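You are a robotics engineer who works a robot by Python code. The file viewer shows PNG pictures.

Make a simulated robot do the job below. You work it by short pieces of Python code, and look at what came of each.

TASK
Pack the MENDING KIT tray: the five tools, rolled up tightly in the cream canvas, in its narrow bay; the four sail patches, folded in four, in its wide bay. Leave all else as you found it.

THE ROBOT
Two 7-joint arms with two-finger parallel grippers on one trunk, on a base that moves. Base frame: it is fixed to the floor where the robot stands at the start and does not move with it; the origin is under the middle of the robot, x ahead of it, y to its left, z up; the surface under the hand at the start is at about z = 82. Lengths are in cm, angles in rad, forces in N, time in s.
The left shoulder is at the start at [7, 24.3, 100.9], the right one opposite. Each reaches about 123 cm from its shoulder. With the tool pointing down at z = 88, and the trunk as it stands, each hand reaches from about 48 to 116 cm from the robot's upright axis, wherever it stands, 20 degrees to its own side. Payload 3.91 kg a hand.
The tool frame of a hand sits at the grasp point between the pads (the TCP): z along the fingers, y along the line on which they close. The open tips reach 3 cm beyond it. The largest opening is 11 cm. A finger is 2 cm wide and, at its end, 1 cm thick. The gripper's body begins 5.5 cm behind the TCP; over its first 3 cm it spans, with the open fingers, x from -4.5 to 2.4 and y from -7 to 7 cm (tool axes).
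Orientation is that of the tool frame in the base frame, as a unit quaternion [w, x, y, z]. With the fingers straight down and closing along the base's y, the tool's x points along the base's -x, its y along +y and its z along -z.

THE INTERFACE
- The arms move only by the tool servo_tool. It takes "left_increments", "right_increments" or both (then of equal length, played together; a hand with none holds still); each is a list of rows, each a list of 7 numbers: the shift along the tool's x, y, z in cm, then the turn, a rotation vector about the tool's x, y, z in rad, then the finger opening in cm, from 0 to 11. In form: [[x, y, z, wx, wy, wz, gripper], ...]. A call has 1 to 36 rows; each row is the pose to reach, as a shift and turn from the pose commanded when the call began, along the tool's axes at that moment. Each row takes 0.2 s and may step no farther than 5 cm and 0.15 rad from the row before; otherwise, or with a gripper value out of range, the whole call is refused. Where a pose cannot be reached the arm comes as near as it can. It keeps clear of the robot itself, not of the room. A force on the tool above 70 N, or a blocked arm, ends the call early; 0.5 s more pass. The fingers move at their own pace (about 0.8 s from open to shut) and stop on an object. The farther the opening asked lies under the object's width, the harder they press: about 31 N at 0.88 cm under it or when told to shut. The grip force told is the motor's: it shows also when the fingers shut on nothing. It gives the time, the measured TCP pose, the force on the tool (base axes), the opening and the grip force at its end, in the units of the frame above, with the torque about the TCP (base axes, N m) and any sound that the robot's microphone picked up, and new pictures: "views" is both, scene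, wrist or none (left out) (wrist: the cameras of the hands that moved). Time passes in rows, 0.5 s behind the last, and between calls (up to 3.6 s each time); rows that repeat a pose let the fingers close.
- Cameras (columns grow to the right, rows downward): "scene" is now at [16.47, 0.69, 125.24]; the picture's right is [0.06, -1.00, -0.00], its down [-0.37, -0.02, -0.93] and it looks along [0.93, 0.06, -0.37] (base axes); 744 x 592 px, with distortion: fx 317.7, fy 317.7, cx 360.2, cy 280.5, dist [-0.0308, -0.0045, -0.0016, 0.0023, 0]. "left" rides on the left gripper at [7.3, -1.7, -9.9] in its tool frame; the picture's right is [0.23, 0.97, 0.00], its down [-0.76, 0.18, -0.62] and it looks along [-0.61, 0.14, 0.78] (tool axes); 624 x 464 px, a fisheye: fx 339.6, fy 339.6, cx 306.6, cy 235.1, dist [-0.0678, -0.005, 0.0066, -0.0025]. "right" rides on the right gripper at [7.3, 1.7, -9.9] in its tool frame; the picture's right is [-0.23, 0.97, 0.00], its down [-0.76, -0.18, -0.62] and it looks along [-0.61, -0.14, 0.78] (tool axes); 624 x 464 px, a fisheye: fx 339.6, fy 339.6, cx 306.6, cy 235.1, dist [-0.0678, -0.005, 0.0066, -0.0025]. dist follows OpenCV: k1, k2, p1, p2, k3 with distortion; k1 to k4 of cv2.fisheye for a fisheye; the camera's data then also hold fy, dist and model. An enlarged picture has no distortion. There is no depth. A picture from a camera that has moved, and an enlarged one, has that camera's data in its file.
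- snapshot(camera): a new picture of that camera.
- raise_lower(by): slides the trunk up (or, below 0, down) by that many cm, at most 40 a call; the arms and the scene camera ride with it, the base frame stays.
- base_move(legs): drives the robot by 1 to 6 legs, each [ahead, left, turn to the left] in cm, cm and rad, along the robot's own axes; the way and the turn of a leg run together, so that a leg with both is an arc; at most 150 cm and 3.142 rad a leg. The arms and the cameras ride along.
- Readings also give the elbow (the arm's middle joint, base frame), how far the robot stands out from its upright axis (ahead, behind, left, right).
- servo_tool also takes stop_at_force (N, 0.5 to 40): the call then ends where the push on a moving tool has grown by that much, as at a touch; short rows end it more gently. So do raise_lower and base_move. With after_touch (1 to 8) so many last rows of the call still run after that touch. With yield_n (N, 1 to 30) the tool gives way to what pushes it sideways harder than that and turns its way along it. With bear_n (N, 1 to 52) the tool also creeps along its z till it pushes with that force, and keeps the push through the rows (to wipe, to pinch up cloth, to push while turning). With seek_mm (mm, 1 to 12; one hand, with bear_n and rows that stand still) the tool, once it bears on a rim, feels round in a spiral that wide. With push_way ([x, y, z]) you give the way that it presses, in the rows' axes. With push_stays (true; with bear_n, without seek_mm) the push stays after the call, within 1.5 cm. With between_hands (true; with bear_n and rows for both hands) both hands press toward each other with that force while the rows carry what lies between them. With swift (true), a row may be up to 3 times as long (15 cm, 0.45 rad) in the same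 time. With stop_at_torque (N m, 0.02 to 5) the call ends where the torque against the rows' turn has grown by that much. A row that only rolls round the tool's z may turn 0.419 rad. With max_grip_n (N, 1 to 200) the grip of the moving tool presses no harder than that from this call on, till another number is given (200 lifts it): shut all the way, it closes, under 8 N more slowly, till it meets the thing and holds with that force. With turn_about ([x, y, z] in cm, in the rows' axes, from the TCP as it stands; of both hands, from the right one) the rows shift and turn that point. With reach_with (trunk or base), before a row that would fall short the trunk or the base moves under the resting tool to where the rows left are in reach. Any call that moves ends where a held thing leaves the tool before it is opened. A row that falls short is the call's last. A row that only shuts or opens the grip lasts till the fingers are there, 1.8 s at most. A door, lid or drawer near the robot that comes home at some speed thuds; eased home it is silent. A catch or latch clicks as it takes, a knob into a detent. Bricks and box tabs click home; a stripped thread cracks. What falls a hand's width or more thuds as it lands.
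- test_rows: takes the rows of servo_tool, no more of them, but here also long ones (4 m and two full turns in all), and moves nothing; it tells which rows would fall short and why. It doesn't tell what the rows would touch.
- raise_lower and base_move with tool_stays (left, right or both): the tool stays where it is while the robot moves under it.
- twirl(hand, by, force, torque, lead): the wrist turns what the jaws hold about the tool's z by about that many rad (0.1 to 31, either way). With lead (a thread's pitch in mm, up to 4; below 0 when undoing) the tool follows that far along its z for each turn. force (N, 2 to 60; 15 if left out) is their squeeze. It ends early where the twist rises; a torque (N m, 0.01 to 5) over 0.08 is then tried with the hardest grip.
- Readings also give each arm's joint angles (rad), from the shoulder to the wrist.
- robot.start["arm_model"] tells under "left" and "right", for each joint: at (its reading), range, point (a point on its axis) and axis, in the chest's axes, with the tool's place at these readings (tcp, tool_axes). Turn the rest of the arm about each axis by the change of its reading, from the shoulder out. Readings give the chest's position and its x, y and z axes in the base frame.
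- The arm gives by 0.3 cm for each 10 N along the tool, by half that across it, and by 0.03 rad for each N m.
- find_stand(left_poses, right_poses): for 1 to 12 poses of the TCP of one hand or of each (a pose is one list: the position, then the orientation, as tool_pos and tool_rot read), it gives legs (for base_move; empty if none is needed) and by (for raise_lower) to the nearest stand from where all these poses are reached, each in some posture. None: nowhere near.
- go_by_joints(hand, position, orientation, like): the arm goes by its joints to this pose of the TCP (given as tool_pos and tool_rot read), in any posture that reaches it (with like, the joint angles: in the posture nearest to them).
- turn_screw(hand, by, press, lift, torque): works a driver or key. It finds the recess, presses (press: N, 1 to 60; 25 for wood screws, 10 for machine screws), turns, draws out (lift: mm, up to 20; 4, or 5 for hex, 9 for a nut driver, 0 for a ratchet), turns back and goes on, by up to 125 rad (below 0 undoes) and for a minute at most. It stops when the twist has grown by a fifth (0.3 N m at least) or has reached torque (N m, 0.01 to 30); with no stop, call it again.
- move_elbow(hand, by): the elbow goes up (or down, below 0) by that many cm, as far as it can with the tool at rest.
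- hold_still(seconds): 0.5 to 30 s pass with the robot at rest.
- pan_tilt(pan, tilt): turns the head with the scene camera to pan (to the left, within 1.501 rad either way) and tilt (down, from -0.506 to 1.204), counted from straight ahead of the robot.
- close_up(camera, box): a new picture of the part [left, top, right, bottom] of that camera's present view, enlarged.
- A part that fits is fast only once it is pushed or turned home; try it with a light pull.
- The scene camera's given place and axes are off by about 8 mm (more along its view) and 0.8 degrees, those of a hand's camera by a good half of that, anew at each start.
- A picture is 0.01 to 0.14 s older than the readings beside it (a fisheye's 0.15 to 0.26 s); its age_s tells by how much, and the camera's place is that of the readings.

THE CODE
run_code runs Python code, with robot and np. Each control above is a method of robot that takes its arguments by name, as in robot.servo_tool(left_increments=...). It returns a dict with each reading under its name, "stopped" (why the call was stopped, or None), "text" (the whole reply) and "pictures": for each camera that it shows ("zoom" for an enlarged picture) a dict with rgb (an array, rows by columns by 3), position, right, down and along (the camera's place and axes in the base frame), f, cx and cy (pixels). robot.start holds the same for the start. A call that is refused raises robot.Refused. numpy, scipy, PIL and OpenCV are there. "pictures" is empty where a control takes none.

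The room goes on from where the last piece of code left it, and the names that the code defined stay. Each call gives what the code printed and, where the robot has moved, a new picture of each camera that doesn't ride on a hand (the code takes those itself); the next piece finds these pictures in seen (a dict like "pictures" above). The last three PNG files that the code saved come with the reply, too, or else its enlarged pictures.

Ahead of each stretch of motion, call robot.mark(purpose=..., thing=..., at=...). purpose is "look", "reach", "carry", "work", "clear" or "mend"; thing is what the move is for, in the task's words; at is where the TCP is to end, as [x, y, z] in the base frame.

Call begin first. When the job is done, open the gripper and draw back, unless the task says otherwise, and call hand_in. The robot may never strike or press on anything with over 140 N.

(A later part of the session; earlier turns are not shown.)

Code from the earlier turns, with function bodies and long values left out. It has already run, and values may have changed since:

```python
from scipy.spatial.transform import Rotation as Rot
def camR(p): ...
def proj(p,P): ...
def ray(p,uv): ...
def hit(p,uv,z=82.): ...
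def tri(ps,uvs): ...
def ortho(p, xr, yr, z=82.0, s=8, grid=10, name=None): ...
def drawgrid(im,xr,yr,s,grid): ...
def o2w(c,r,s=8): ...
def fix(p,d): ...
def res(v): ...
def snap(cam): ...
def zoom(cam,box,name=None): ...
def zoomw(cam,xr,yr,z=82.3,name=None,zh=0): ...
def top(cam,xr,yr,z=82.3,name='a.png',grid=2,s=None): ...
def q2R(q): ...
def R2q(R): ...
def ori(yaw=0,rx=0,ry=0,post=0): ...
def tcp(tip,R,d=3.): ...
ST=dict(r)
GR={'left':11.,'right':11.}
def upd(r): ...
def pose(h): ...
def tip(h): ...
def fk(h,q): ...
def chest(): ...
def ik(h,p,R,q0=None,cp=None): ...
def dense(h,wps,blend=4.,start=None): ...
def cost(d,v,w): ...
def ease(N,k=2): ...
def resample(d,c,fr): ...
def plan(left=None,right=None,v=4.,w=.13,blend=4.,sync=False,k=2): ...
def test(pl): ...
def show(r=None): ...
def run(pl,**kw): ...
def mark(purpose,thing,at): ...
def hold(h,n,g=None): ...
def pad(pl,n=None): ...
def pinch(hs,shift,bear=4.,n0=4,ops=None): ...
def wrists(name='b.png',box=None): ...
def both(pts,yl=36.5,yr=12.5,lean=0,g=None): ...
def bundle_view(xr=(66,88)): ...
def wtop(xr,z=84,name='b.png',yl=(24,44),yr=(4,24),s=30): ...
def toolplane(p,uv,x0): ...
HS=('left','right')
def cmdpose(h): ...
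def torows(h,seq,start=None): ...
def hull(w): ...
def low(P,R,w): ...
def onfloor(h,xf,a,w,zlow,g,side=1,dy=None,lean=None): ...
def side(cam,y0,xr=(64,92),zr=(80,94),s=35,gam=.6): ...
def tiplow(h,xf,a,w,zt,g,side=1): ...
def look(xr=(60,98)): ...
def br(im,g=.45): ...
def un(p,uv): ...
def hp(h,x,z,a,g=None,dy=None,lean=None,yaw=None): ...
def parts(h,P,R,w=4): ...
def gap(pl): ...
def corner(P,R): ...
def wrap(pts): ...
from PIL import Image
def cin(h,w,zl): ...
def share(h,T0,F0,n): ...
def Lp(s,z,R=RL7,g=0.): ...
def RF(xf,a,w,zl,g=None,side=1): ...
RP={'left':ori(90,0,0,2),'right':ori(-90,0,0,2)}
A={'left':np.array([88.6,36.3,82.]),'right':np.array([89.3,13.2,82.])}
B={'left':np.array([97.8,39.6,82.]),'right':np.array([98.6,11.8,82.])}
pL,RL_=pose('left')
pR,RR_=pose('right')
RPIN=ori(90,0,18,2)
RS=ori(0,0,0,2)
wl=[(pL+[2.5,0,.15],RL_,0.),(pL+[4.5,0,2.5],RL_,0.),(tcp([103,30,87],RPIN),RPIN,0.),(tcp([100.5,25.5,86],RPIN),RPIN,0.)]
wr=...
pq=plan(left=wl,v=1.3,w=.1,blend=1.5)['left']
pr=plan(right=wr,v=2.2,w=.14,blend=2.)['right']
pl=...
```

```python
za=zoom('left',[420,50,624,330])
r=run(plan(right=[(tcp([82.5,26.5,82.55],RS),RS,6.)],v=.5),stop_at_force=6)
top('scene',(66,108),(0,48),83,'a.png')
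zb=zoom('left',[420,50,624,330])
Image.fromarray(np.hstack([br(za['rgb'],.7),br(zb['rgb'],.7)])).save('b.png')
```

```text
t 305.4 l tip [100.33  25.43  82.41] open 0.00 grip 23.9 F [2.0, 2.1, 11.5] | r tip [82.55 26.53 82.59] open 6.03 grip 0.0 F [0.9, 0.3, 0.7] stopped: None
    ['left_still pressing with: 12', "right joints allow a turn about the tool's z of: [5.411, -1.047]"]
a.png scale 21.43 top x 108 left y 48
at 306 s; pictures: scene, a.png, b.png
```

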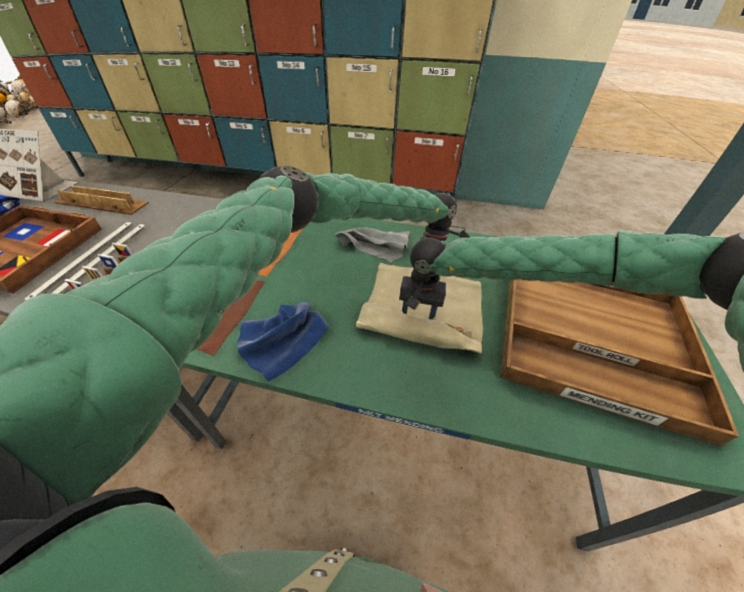

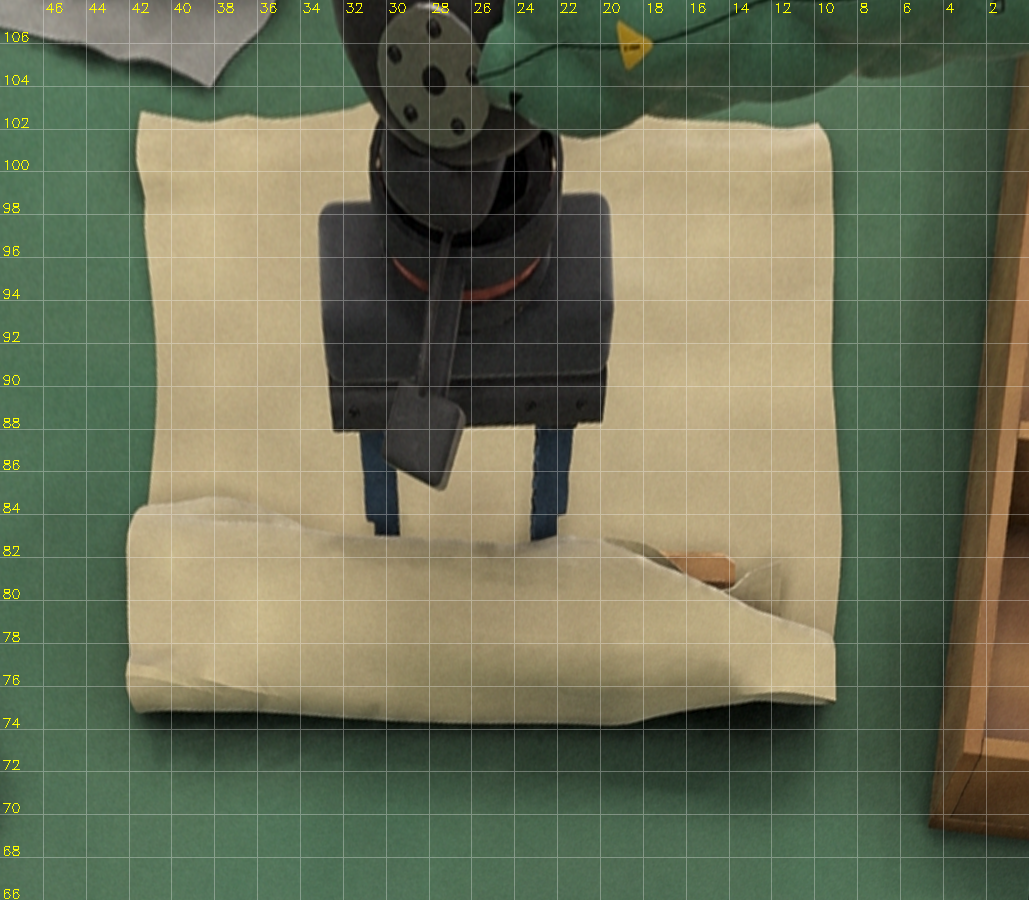

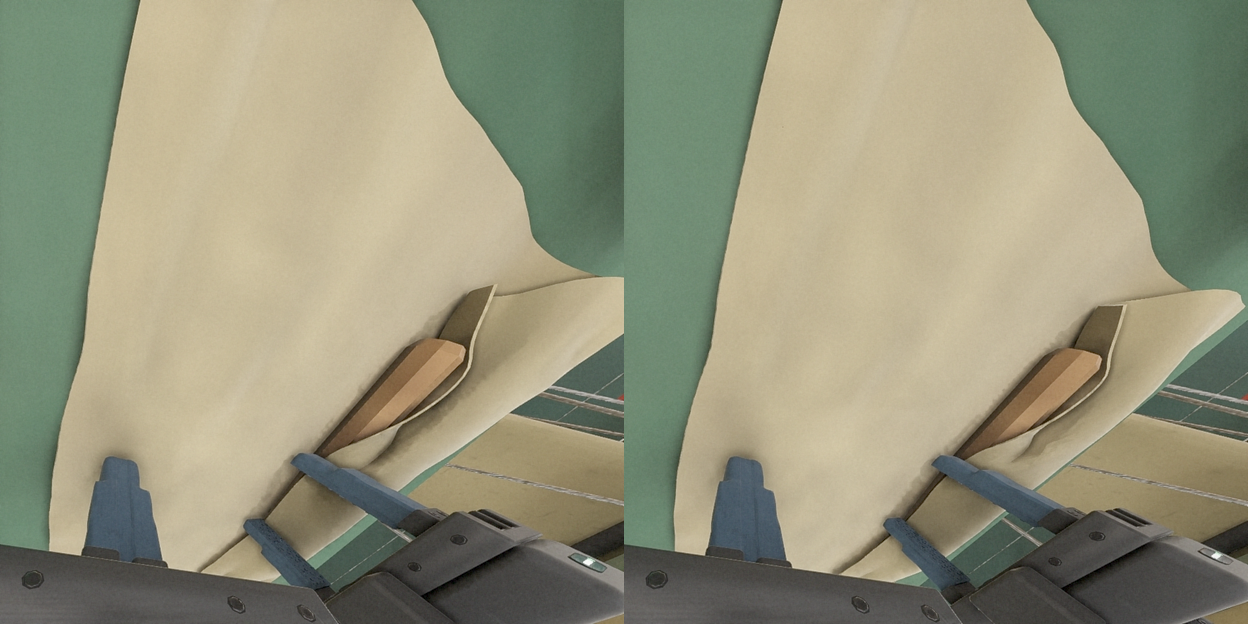

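```python
r=run(plan(right=[(tcp([80.5,26.4,82.55],RS),RS,6.)],v=.5),stop_at_force=5)
top('scene',(64,106),(0,48),83,'a.png')
zb=zoom('left',[420,50,624,330]); zc=snap('right')
Image.fromarray(np.hstack([br(zb['rgb'],.7)[:464],zc['rgb']])).save('b.png')
```

```text
t 307.2 l tip [100.27  25.39  82.41] open 0.00 grip 23.7 F [0.3, 1.5, 12.1] | r tip [80.53 26.39 82.54] open 6.03 grip 0.0 F [0.7, 0.6, 0.2] stopped: None
    ['left_still pressing with: 12', "right joints allow a turn about the tool's z of: [4.887, -1.047]"]
a.png scale 21.43 top x 106 left y 48
at 307 s; pictures: scene, a.png, b.png
```

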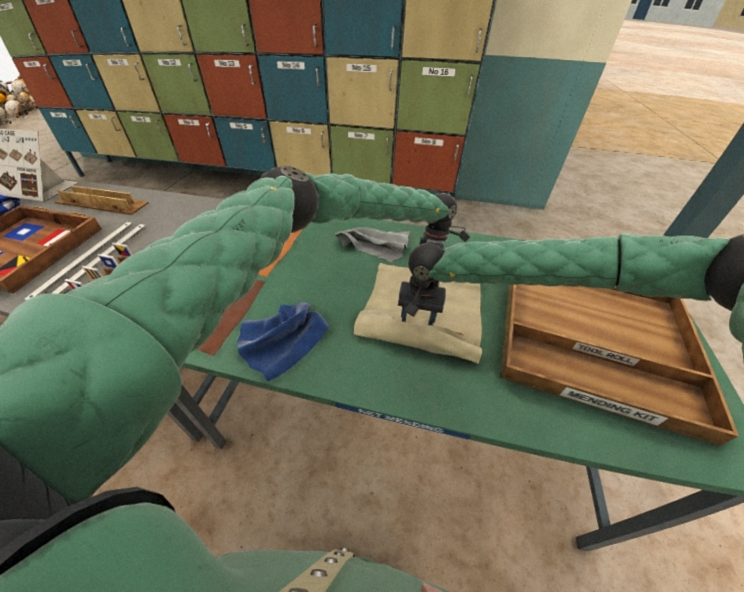

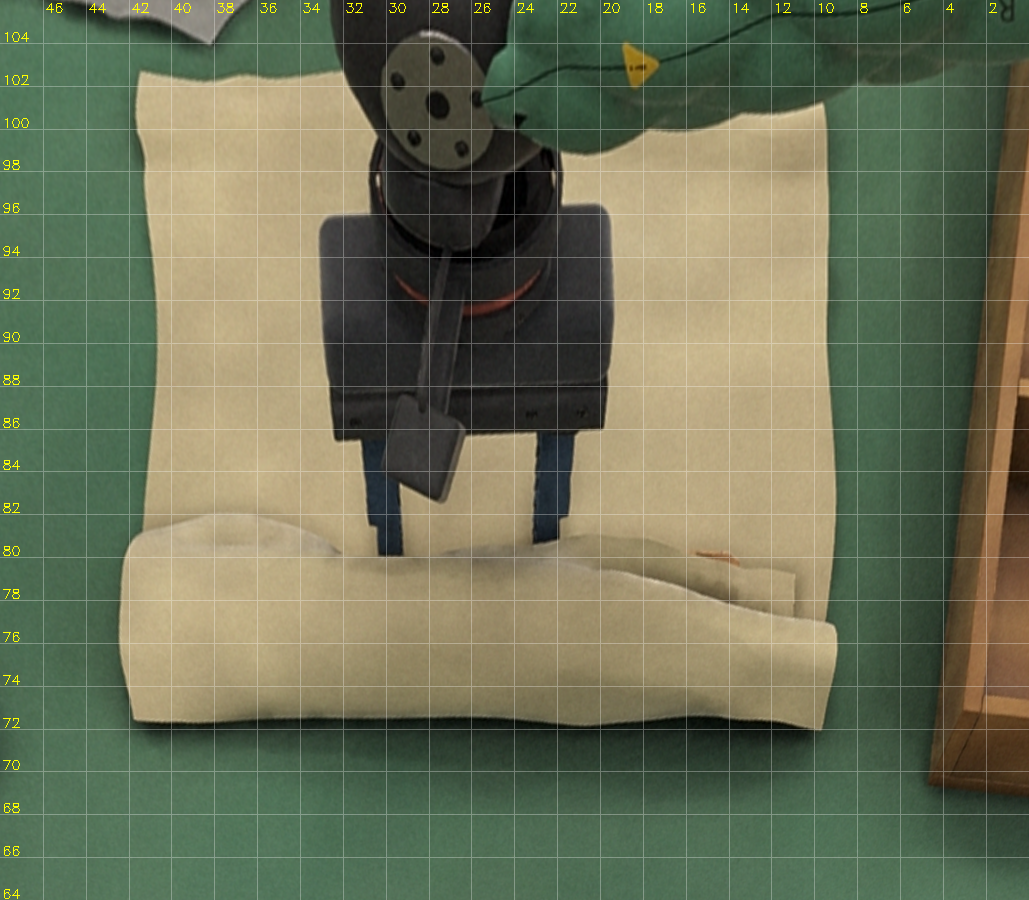

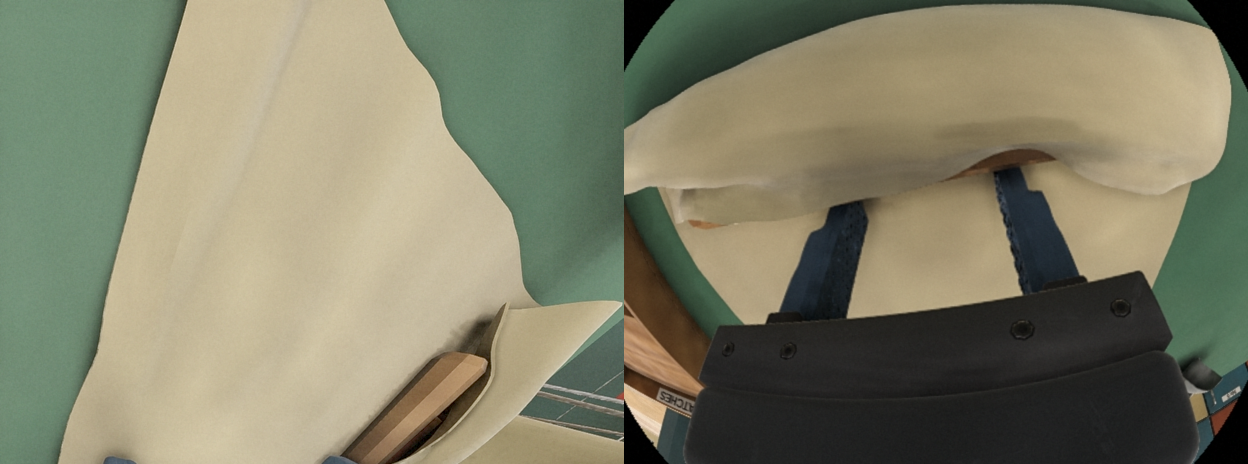

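```python
pL,RL_=pose('left'); pR,RR_=pose('right')
RP={'left':ori(90,0,0,0),'right':ori(-90,0,0,0)}
C={'left':np.array([100.4,36.2,82.]),'right':np.array([100.0,14.6,82.])}
wl=[(pL+[0,0,2.5],RL_,0.),(tcp(C['left']+[0,0,3],RP['left']),RP['left'],4.),(tcp(C['left']+[0,0,.7],RP['left']),RP['left'],4.)]
wr=[(pR+[1.5,0,.3],RR_,6.),(pR+[4,-2,4.],RR_,6.),(tcp([92,15,87],ori(-50)),ori(-50),4.),(tcp(C['right']+[0,0,3.5],RP['right']),RP['right'],4.),(tcp(C['right']+[0,0,.7],RP['right']),RP['right'],4.)]
pq=plan(left=wl,v=1.5,w=.1,blend=1.5)['left']; pr=plan(right=wr,v=2.5,w=.14,blend=2.)['right']
pl=pad({'left':pq,'right':pr}); print(len(pq),len(pr),gap(pl),test(pl)['text'][:200])
if gap(pl).min()>2.4:
    mark('reach','far edge of the cream canvas',[100.2,25.4,85.7])
    r=run(pl)
    top('scene',(66,110),(0,48),82.2,'a.png')
    wtop((88,110),82.2,'b.png',yl=(26,46),yr=(4,24),s=28)
```

```text
12 18 [13.6 12.4 11.2  9.6  7.6  6.   6.8  7.7  8.1  8.8  8.3  8.   5.6  3.6  3.3  3.6  3.6  3.6] every row is in reach
t 311.9 l tip [100.27  36.21  82.46] open 4.00 grip 0.0 F [0.1, 0.0, 0.3] | r tip [99.97 14.58 82.58] open 4.03 grip 0.0 F [-0.1, 0.2, 0.2] stopped: None
    ["left joints allow a turn about the tool's z of: [2.094, -3.84]", "right joints allow a turn about the tool's z of: [3.665, -2.269]"]
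a.png scale 20.45 top x 110 left y 48
at 312 s; pictures: scene, a.png, b.png
```

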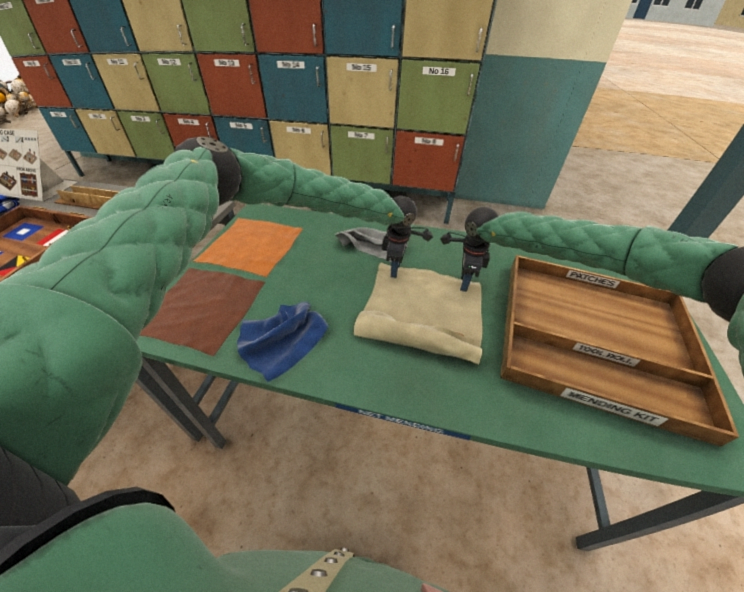

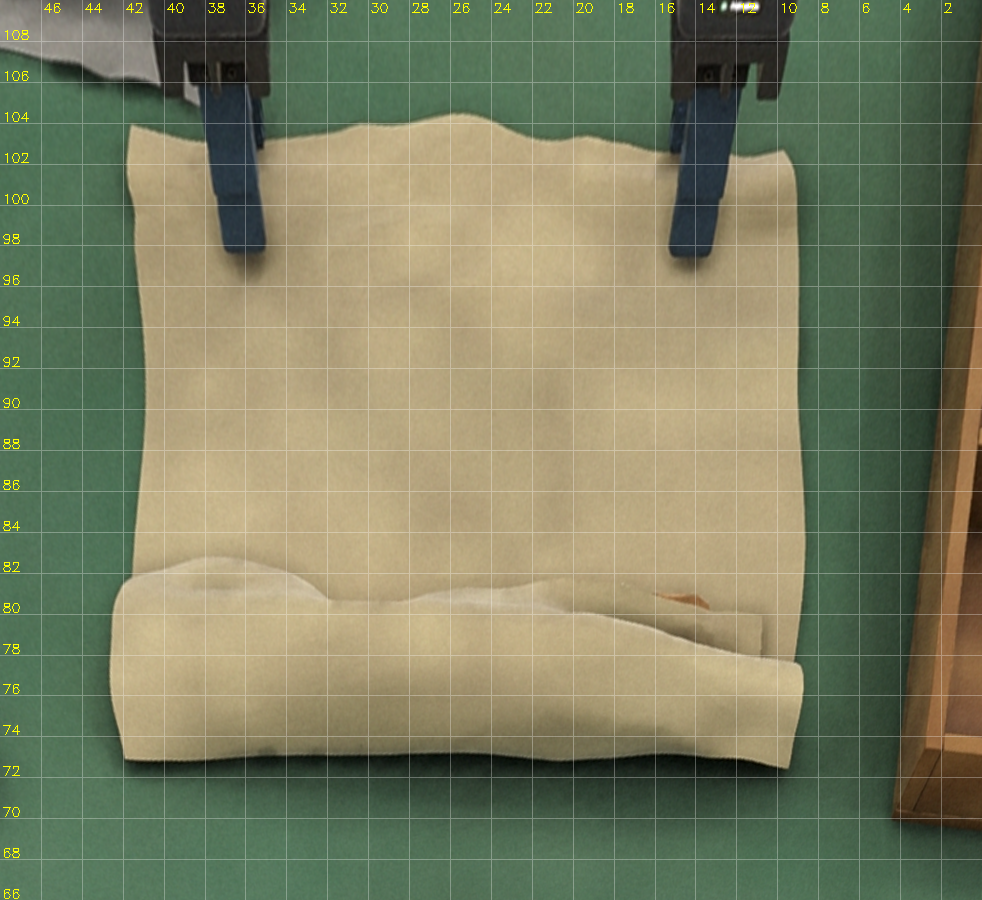

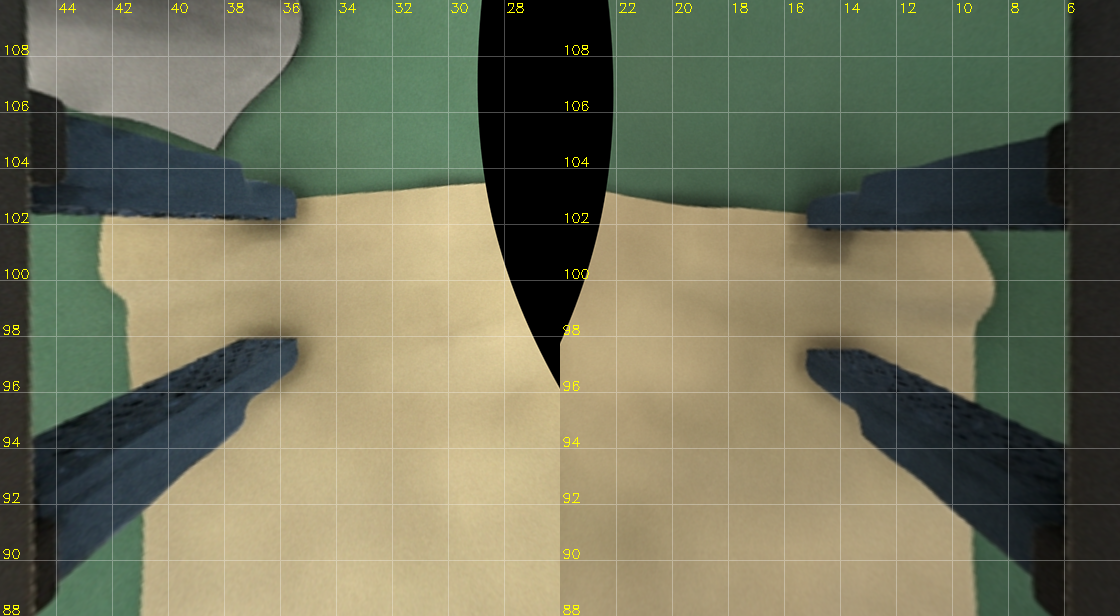

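```python
def grab(hs,inward,bear=8.,frac=.3,lim=1.5):
    "inward={hand: unit vector from the edge into the cloth}"
    Z={h:(np.array(ST[h+'_wrist_torque']),np.array(ST[h+'_wrist_force'])) for h in hs}
    r=run({h:hold(h,4) for h in hs},bear_n=bear)
    for it in range(2):
        sh={h:share(h,*Z[h],inward[h]) for h in hs}; print({h:(round(s[0],2),s[2]) for h,s in sh.items()})
        bad={h:(abs(sh[h][0])>lim*(GR[h]+.6)/4.6 or sh[h][2][2]<2.5) for h in hs}
        if not any(bad.values()): break
        pl={}
        for h in hs:
            p1,R1=pose(h); a=np.radians(np.clip(sh[h][0],-2.4,2.4)*.33) if sh[h][2][2]>2.5 and bad[h] else 0
            R2=Rot.from_rotvec(-np.cross([0,0,1],inward[h])*a)*R1
            pl[h]=[(tcp(tip(h),R2),R2,GR[h])]*3
        r=run(pl,bear_n=bear)
    return pinch(hs,{h:np.array(inward[h])*GR[h]*frac for h in hs},bear=bear,n0=1)
r=grab(HS,{h:np.array([-1.,0,0]) for h in HS})
top('scene',(66,110),(0,48),82.2,'a.png')
wrists('b.png',[190,60,430,240])
```

```text
t 313.1 l tip [100.3   36.19  82.16] open 4.00 grip 0.0 F [-0.1, -0.9, 7.3] | r tip [99.95 14.6  82.16] open 4.00 grip 0.0 F [-1.9, -0.3, 10.0] stopped: None
    ['left_mean force: [0.01, -0.2, 5.24]', 'right_mean force: [-0.14, -0.02, 4.68]', "left joints allow a turn about the tool's z of: [2.094, -3.84]", "right joints allow a turn about the tool's z of: [3.665, -2.269]"]
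{'left': (-1.1, array([-0.2, -0.9,  7. ])), 'right': (-1.78, array([-1.8, -0.5,  9.8]))}
t 314.1 l tip [100.31  36.19  82.16] open 3.98 grip 0.0 F [-0.9, -0.7, 6.4] | r tip [99.95 14.6  82.16] open 4.03 grip 0.1 F [0.5, 0.6, 6.1] stopped: None
    ['left_mean force: [-1.22, -0.66, 6.79]', 'right_mean force: [-0.63, 0.25, 5.77]', "left joints allow a turn about the tool's z of: [2.094, -3.84]", "right joints allow a turn about the tool's z of: [3.665, -2.269]"]
{'left': (-1.14, array([-1. , -0.7,  6.1])), 'right': (-1.03, array([0.6, 0.4, 5.9]))}
t 316.1 l tip [99.2  36.17 82.16] open 0.26 grip 31.3 F [2.1, -0.2, 7.7] | r tip [98.85 14.62 82.17] open 0.78 grip 22.7 F [2.0, 1.2, 7.1] stopped: None
    ['left_mean force: [2.0, -0.23, 7.89]', 'right_mean force: [1.96, 0.95, 7.37]', "left joints allow a turn about the tool's z of: [2.269, -3.84]", "right joints allow a turn about the tool's z of: [3.665, -2.269]"]
a.png scale 20.45 top x 110 left y 48
at 316 s; pictures: scene, a.png, b.png
```

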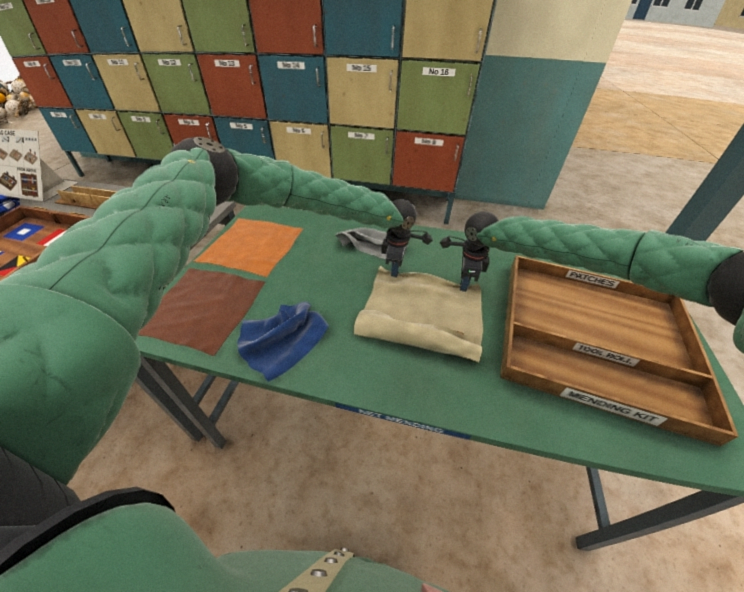

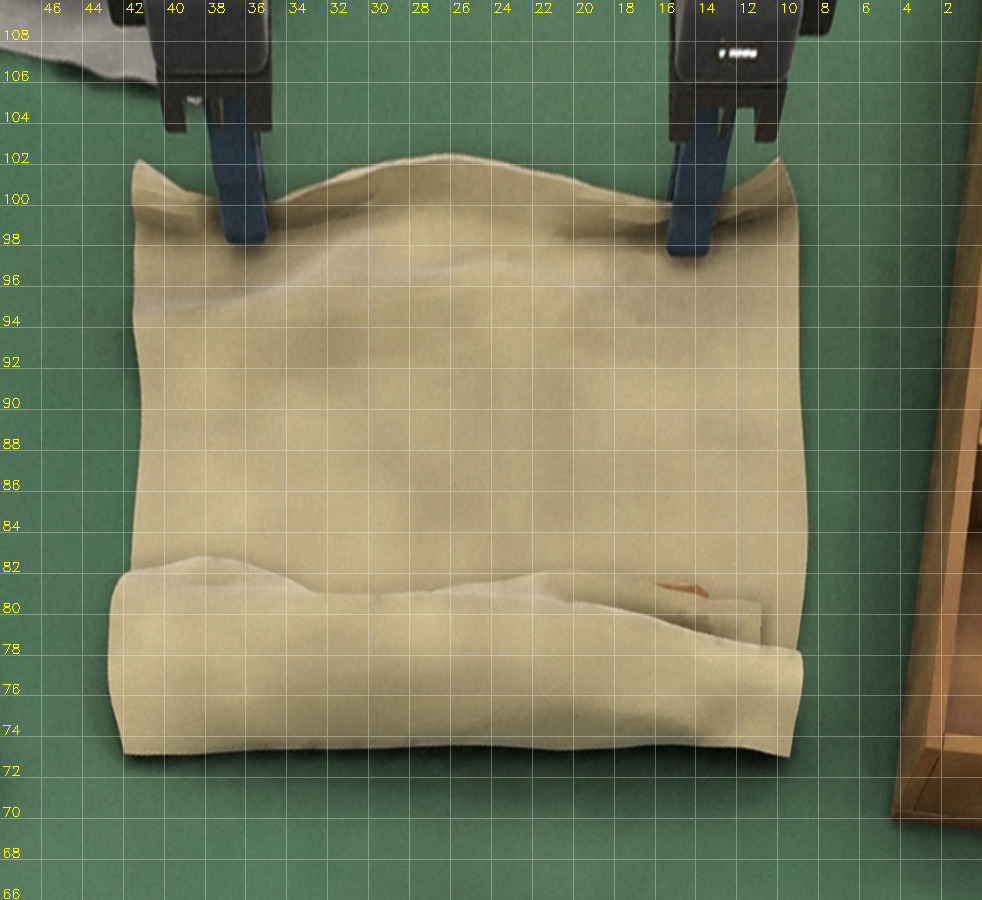

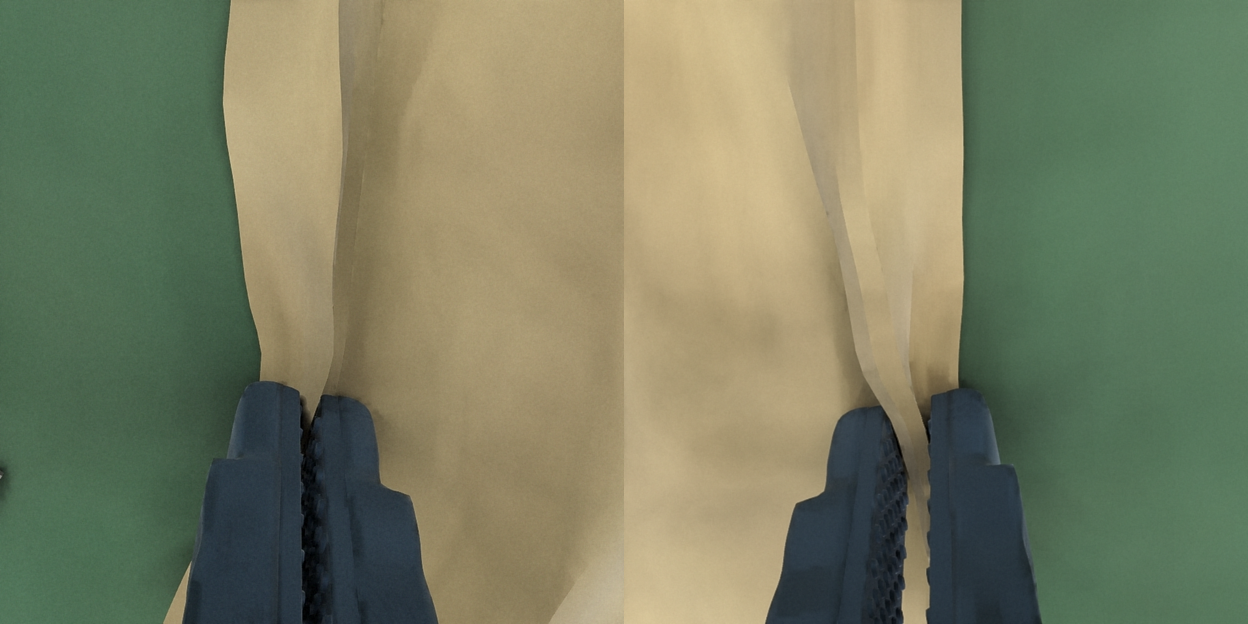

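```python
mark('work','cream canvas: wrap it over the tools',[63.6,25.4,86.2])
P=[(98.5,85.5,0),(95.8,91.6,0),(89.1,98.3,-4),(80.3,100.7,-8),(71.9,98.5,-12),(66.2,92.7,-16),(64.5,88.2,-19),(64.5,84.4,-20)]
wp={}
for h,y0,sg in(('left',36.3,1),('right',14.5,-1)):
    wp[h]=[(tcp([x+(0 if h=='left' else .0),y0,z],ori(sg*90,0,a)),ori(sg*90,0,a),0.) for x,z,a in P]
pl=plan(**wp,v=2.6,blend=4.,sync=True,k=4); print(len(pl['left']),gap(pl).min(),test(pl)['text'][:200])
r=run(pl)
top('scene',(54,92),(0,48),84,'a.png')
wtop((58,86),84,'b.png',yl=(26,46),yr=(4,24),s=28)
```

```text
25 3.6 every row is in reach
t 321.5 l tip [64.44 36.38 84.45] open 0.23 grip 30.7 F [0.0, -0.7, 0.4] | r tip [64.36 14.53 84.33] open 0.31 grip 8.0 F [0.1, 0.5, 0.3] stopped: None
    ["left joints allow a turn about the tool's z of: [3.491, -3.665]", "right joints allow a turn about the tool's z of: [3.665, -3.665]"]
a.png scale 22.92 top x 92 left y 48
at 322 s; pictures: scene, a.png, b.png
```

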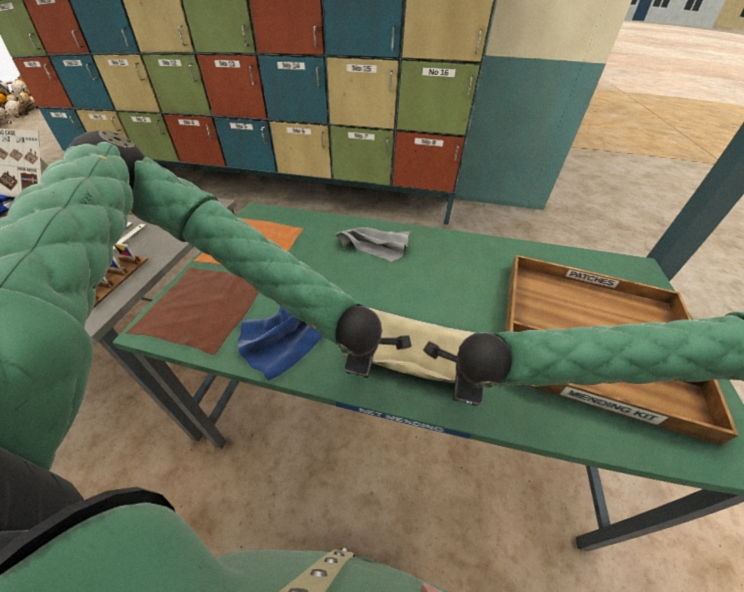

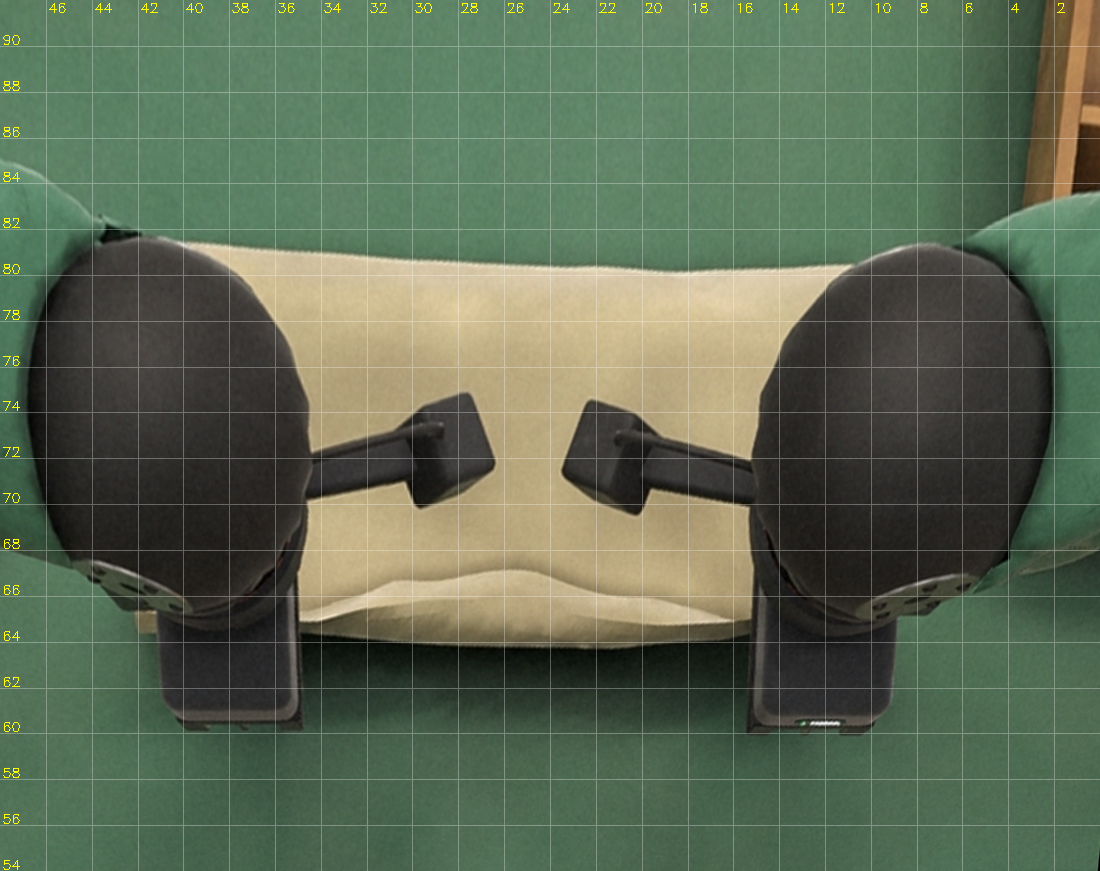

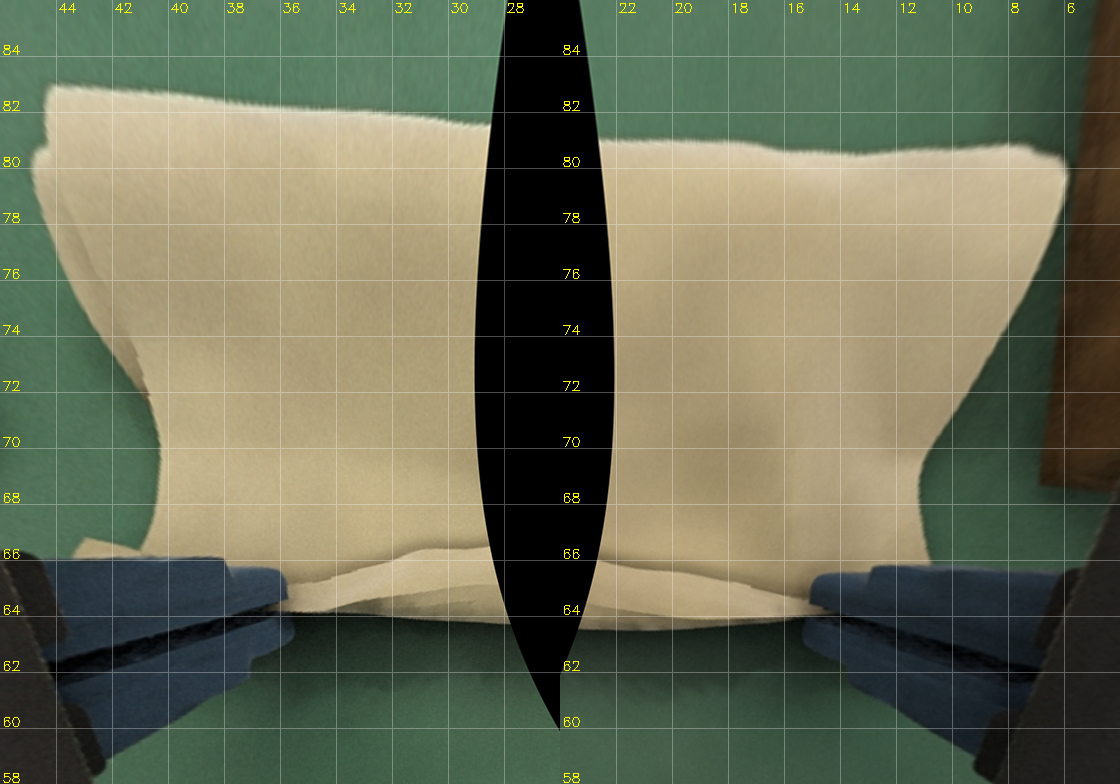

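```python
RP={'left':ori(90,0,0,0),'right':ori(-90,0,0,0)}
HV={'left':np.array([76.6,39.0,88.6]),'right':np.array([76.4,11.0,88.6])}
pl={}
for h in HS:
    p1,R1=pose(h); a=[(p1+[-.3,0,-.4],R1,0.),(p1+[-.7,0,-.6],R1,2.),(p1+[-1.4,0,-.6],R1,3.),(p1+[-2.6,0,-.4],R1,3.),(p1+[-3.8,0,.3],R1,3.),(p1+[-4.4,0,1.8],R1,3.)]
    pl[h]=a
mark('clear','tail of the cream canvas',[60,25.4,89])
b=plan(**{h:[pl[h][2],pl[h][4],(pl[h][5][0]+[0,0,1.5],pl[h][5][1],3.),(tcp(HV[h]+[-7,0,1.2],RP[h]),RP[h],10.),(tcp(HV[h],RP[h]),RP[h],10.)] for h in HS},v=2.4,blend=1.5,sync=True,k=4)
for h in HS:
    p1,R1=pose(h); b[h]=[(p1,R1,2.5)]*2+b[h]
print(len(b['left']),gap(b).min(),[round(x[2],1) for x in b['left']])
r=run(b)
top('scene',(54,92),(0,48),84,'a.png')
wtop((58,86),84,'b.png',yl=(26,46),yr=(4,24),s=28)
```

```text
17 3.9 [2.5, 2.5, 3.0, 3.0, 3.0, 3.0, 10.0, 10.0, 10.0, 10.0, 10.0, 10.0, 10.0, 10.0, 10.0, 10.0, 10.0]
t 326.1 l tip [76.58 38.96 88.66] open 10.01 grip 0.0 F [0.0, -0.4, 0.2] | r tip [76.44 11.02 88.65] open 9.96 grip 0.0 F [-0.3, 0.0, 0.3] stopped: None
    ["left joints allow a turn about the tool's z of: [2.618, -3.316]", "right joints allow a turn about the tool's z of: [3.316, -2.618]"]
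a.png scale 22.92 top x 92 left y 48
at 326 s; pictures: scene, a.png, b.png
```

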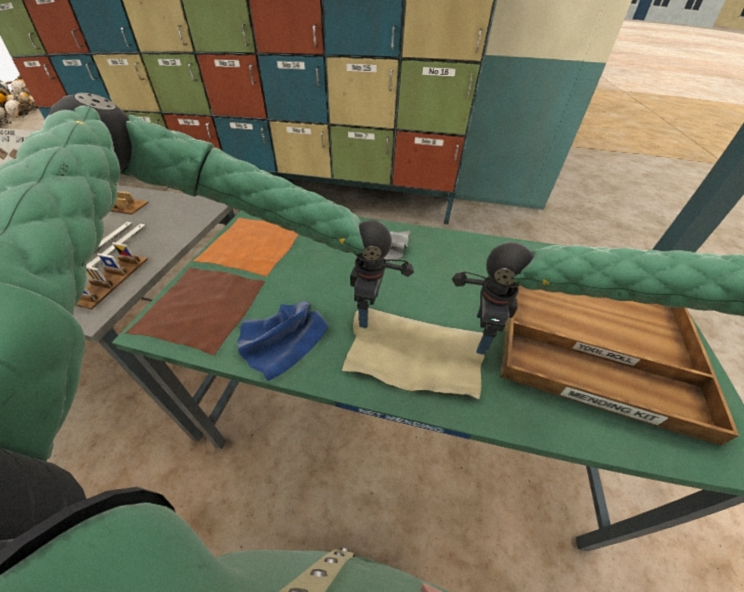

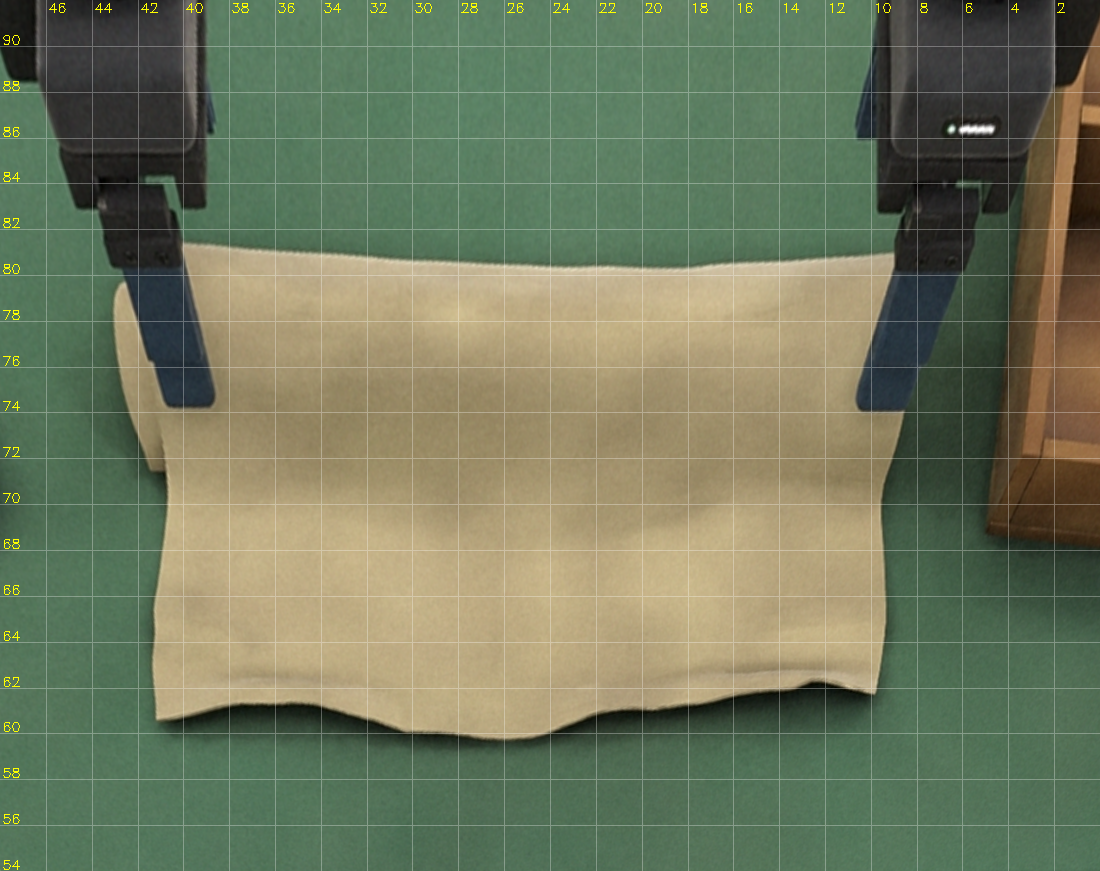

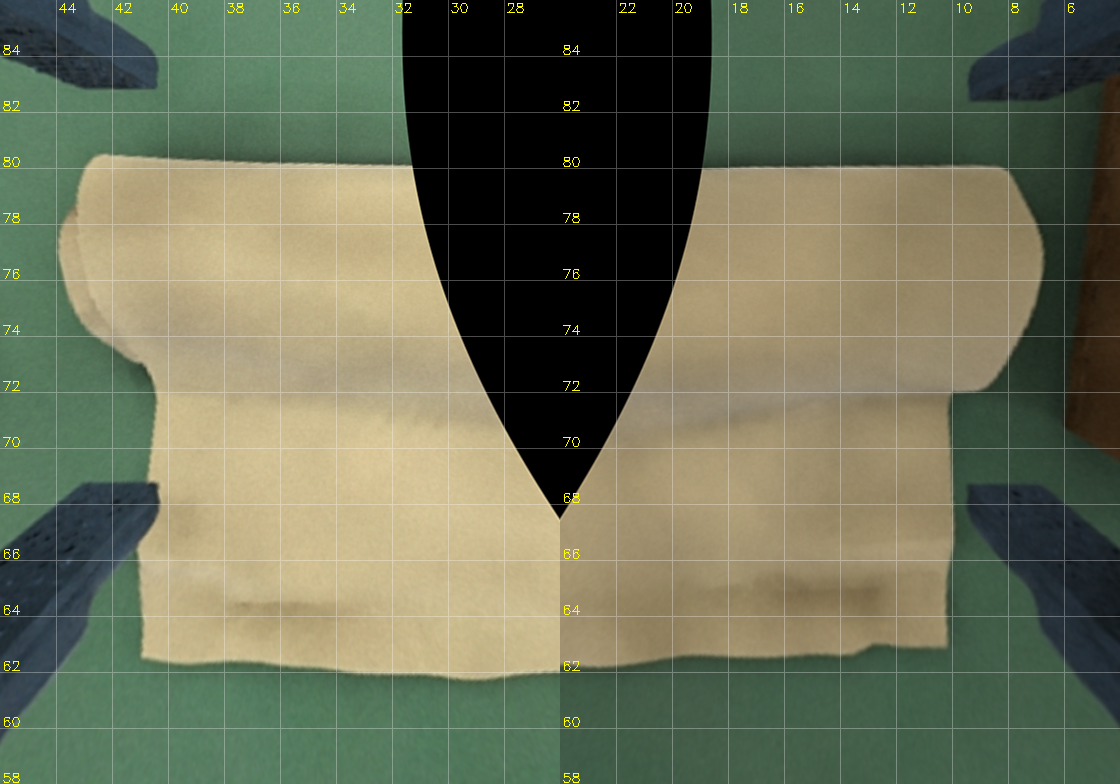

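```python
YAW=0
def EP(h,xc,a,w,zl,y,g=None):
    sg=1 if h=='left' else -1; R=ori(sg*90,0,a); P=tcp([xc,y,0],R); P[2]+=zl-low(P,R,w); return (P,R,w if g is None else g)
YE={'left':38.6,'right':11.4}
mark('reach','ends of the tool roll',[76.2,25,85.5])
pl=plan(**{h:[EP(h,76.5,0,10,82.5,YE[h])] for h in HS},v=1.3)
for h in HS:
    pl[h]+=[EP(h,76.4,-8*(1-w_/10)**1.5,w_,82.45,YE[h]) for w_ in (9.2,8.2,7.1,6.,4.9,3.8,2.7,1.7)]
    pl[h]+=[EP(h,76.4,-8,1.,82.45,YE[h],0.)]*4
r=run(pl)
top('scene',(54,92),(0,48),84,'a.png')
wrists('b.png')
```

```text
t 330.2 l tip [76.39 38.56 82.7 ] open 0.83 grip 16.4 F [-0.4, -2.3, 1.7] | r tip [76.31 11.45 82.65] open 0.70 grip 14.7 F [-0.5, 2.7, 1.5] stopped: None
    ['left_mean force: [-0.38, -2.88, 2.27]', 'right_mean force: [-0.24, 3.41, 1.75]', "left joints allow a turn about the tool's z of: [2.967, -3.316]", "right joints allow a turn about the tool's z of: [4.014, -2.967]"]
a.png scale 22.92 top x 92 left y 48
at 330 s; pictures: scene, a.png, b.png
```

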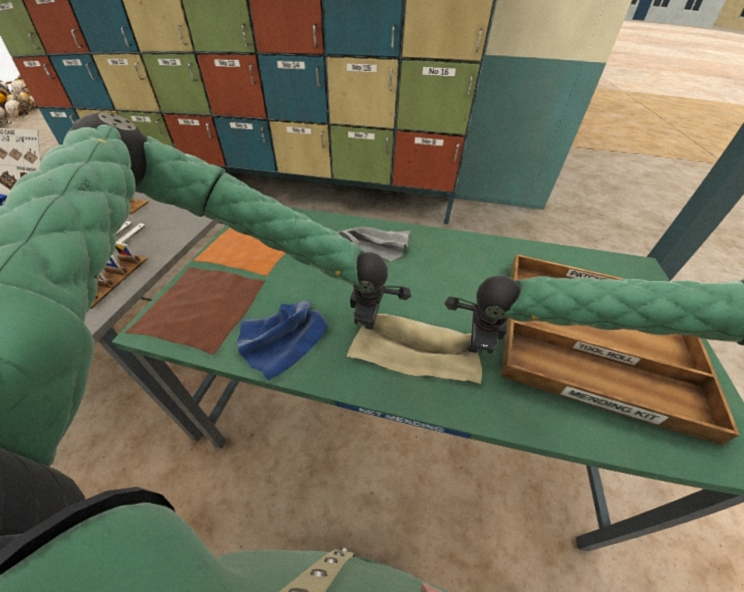

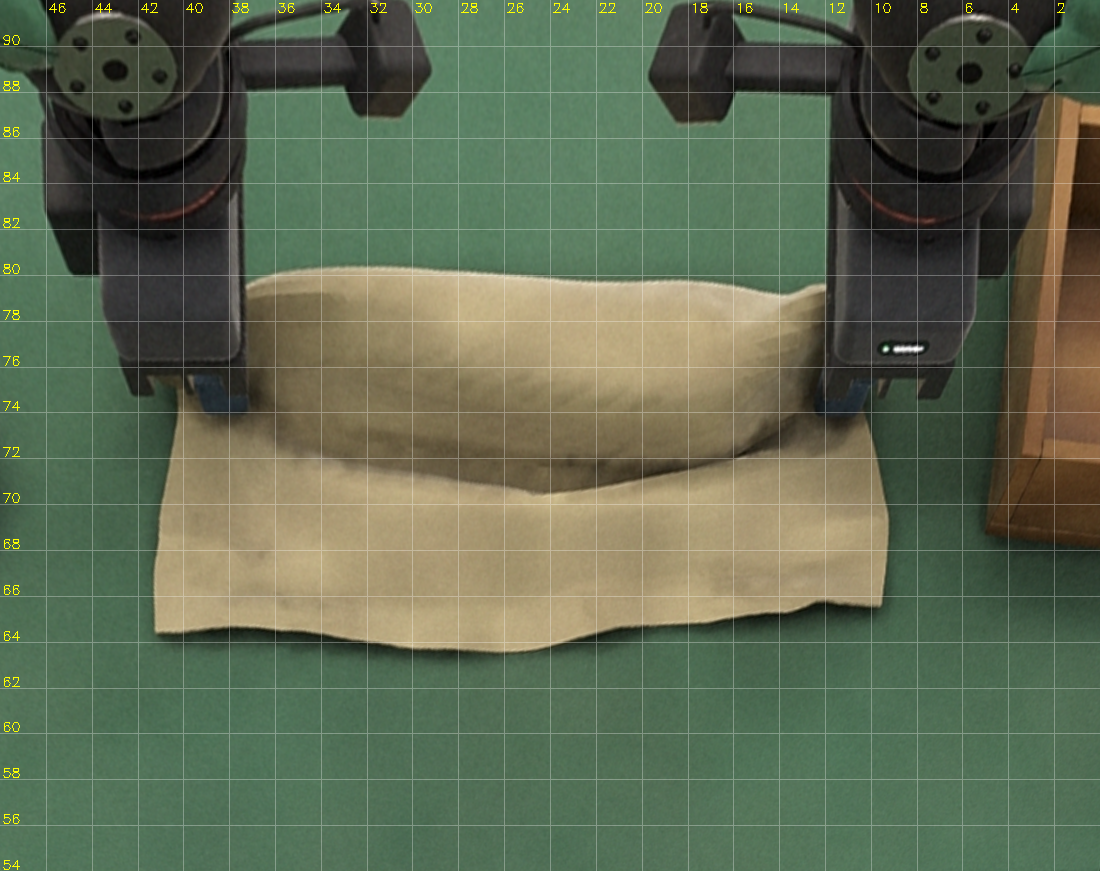

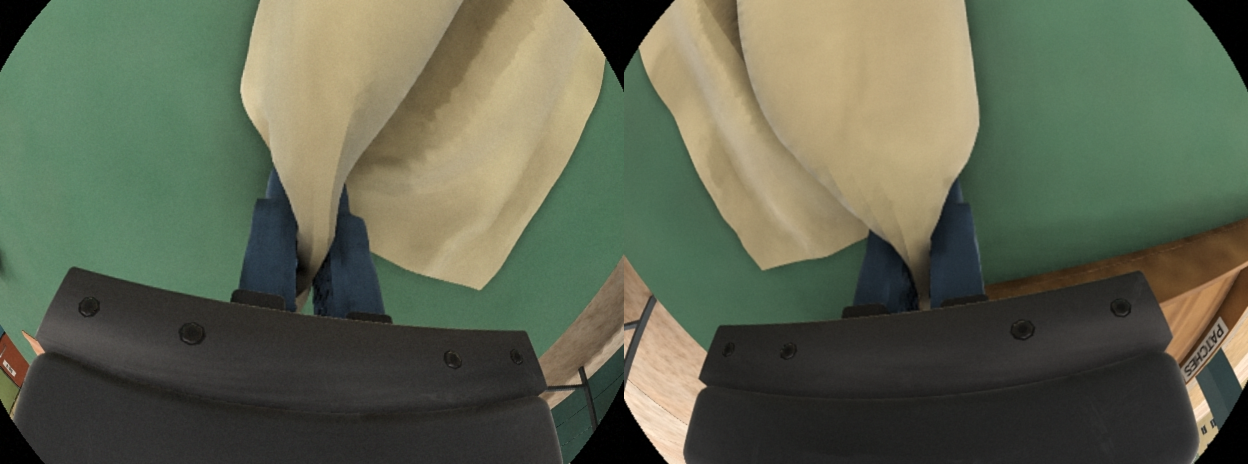

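```python
mark('carry','tool roll',[77,-19,86.4])
pl=plan(**{h:[(pose(h)[0]+[0,0,4.5],pose(h)[1],0.)] for h in HS},v=1.)
pl=pad(pl,len(pl['left'])+2)
r=run(pl)
wrists('b.png'); zoom('scene',[335,290,510,400],'a.png')
```

```text
t 332.0 l tip [76.39 38.5  87.14] open 0.73 grip 13.0 F [0.0, -2.6, -0.9] | r tip [76.38 11.39 87.15] open 0.70 grip 14.9 F [0.0, 2.3, -1.4] stopped: None
    ['left_mean force: [-0.04, -2.39, -0.97]', 'right_mean force: [-0.09, 2.05, -1.4]', "left joints allow a turn about the tool's z of: [2.967, -3.316]", "right joints allow a turn about the tool's z of: [3.316, -2.967]"]
at 332 s; pictures: scene, b.png, a.png
```

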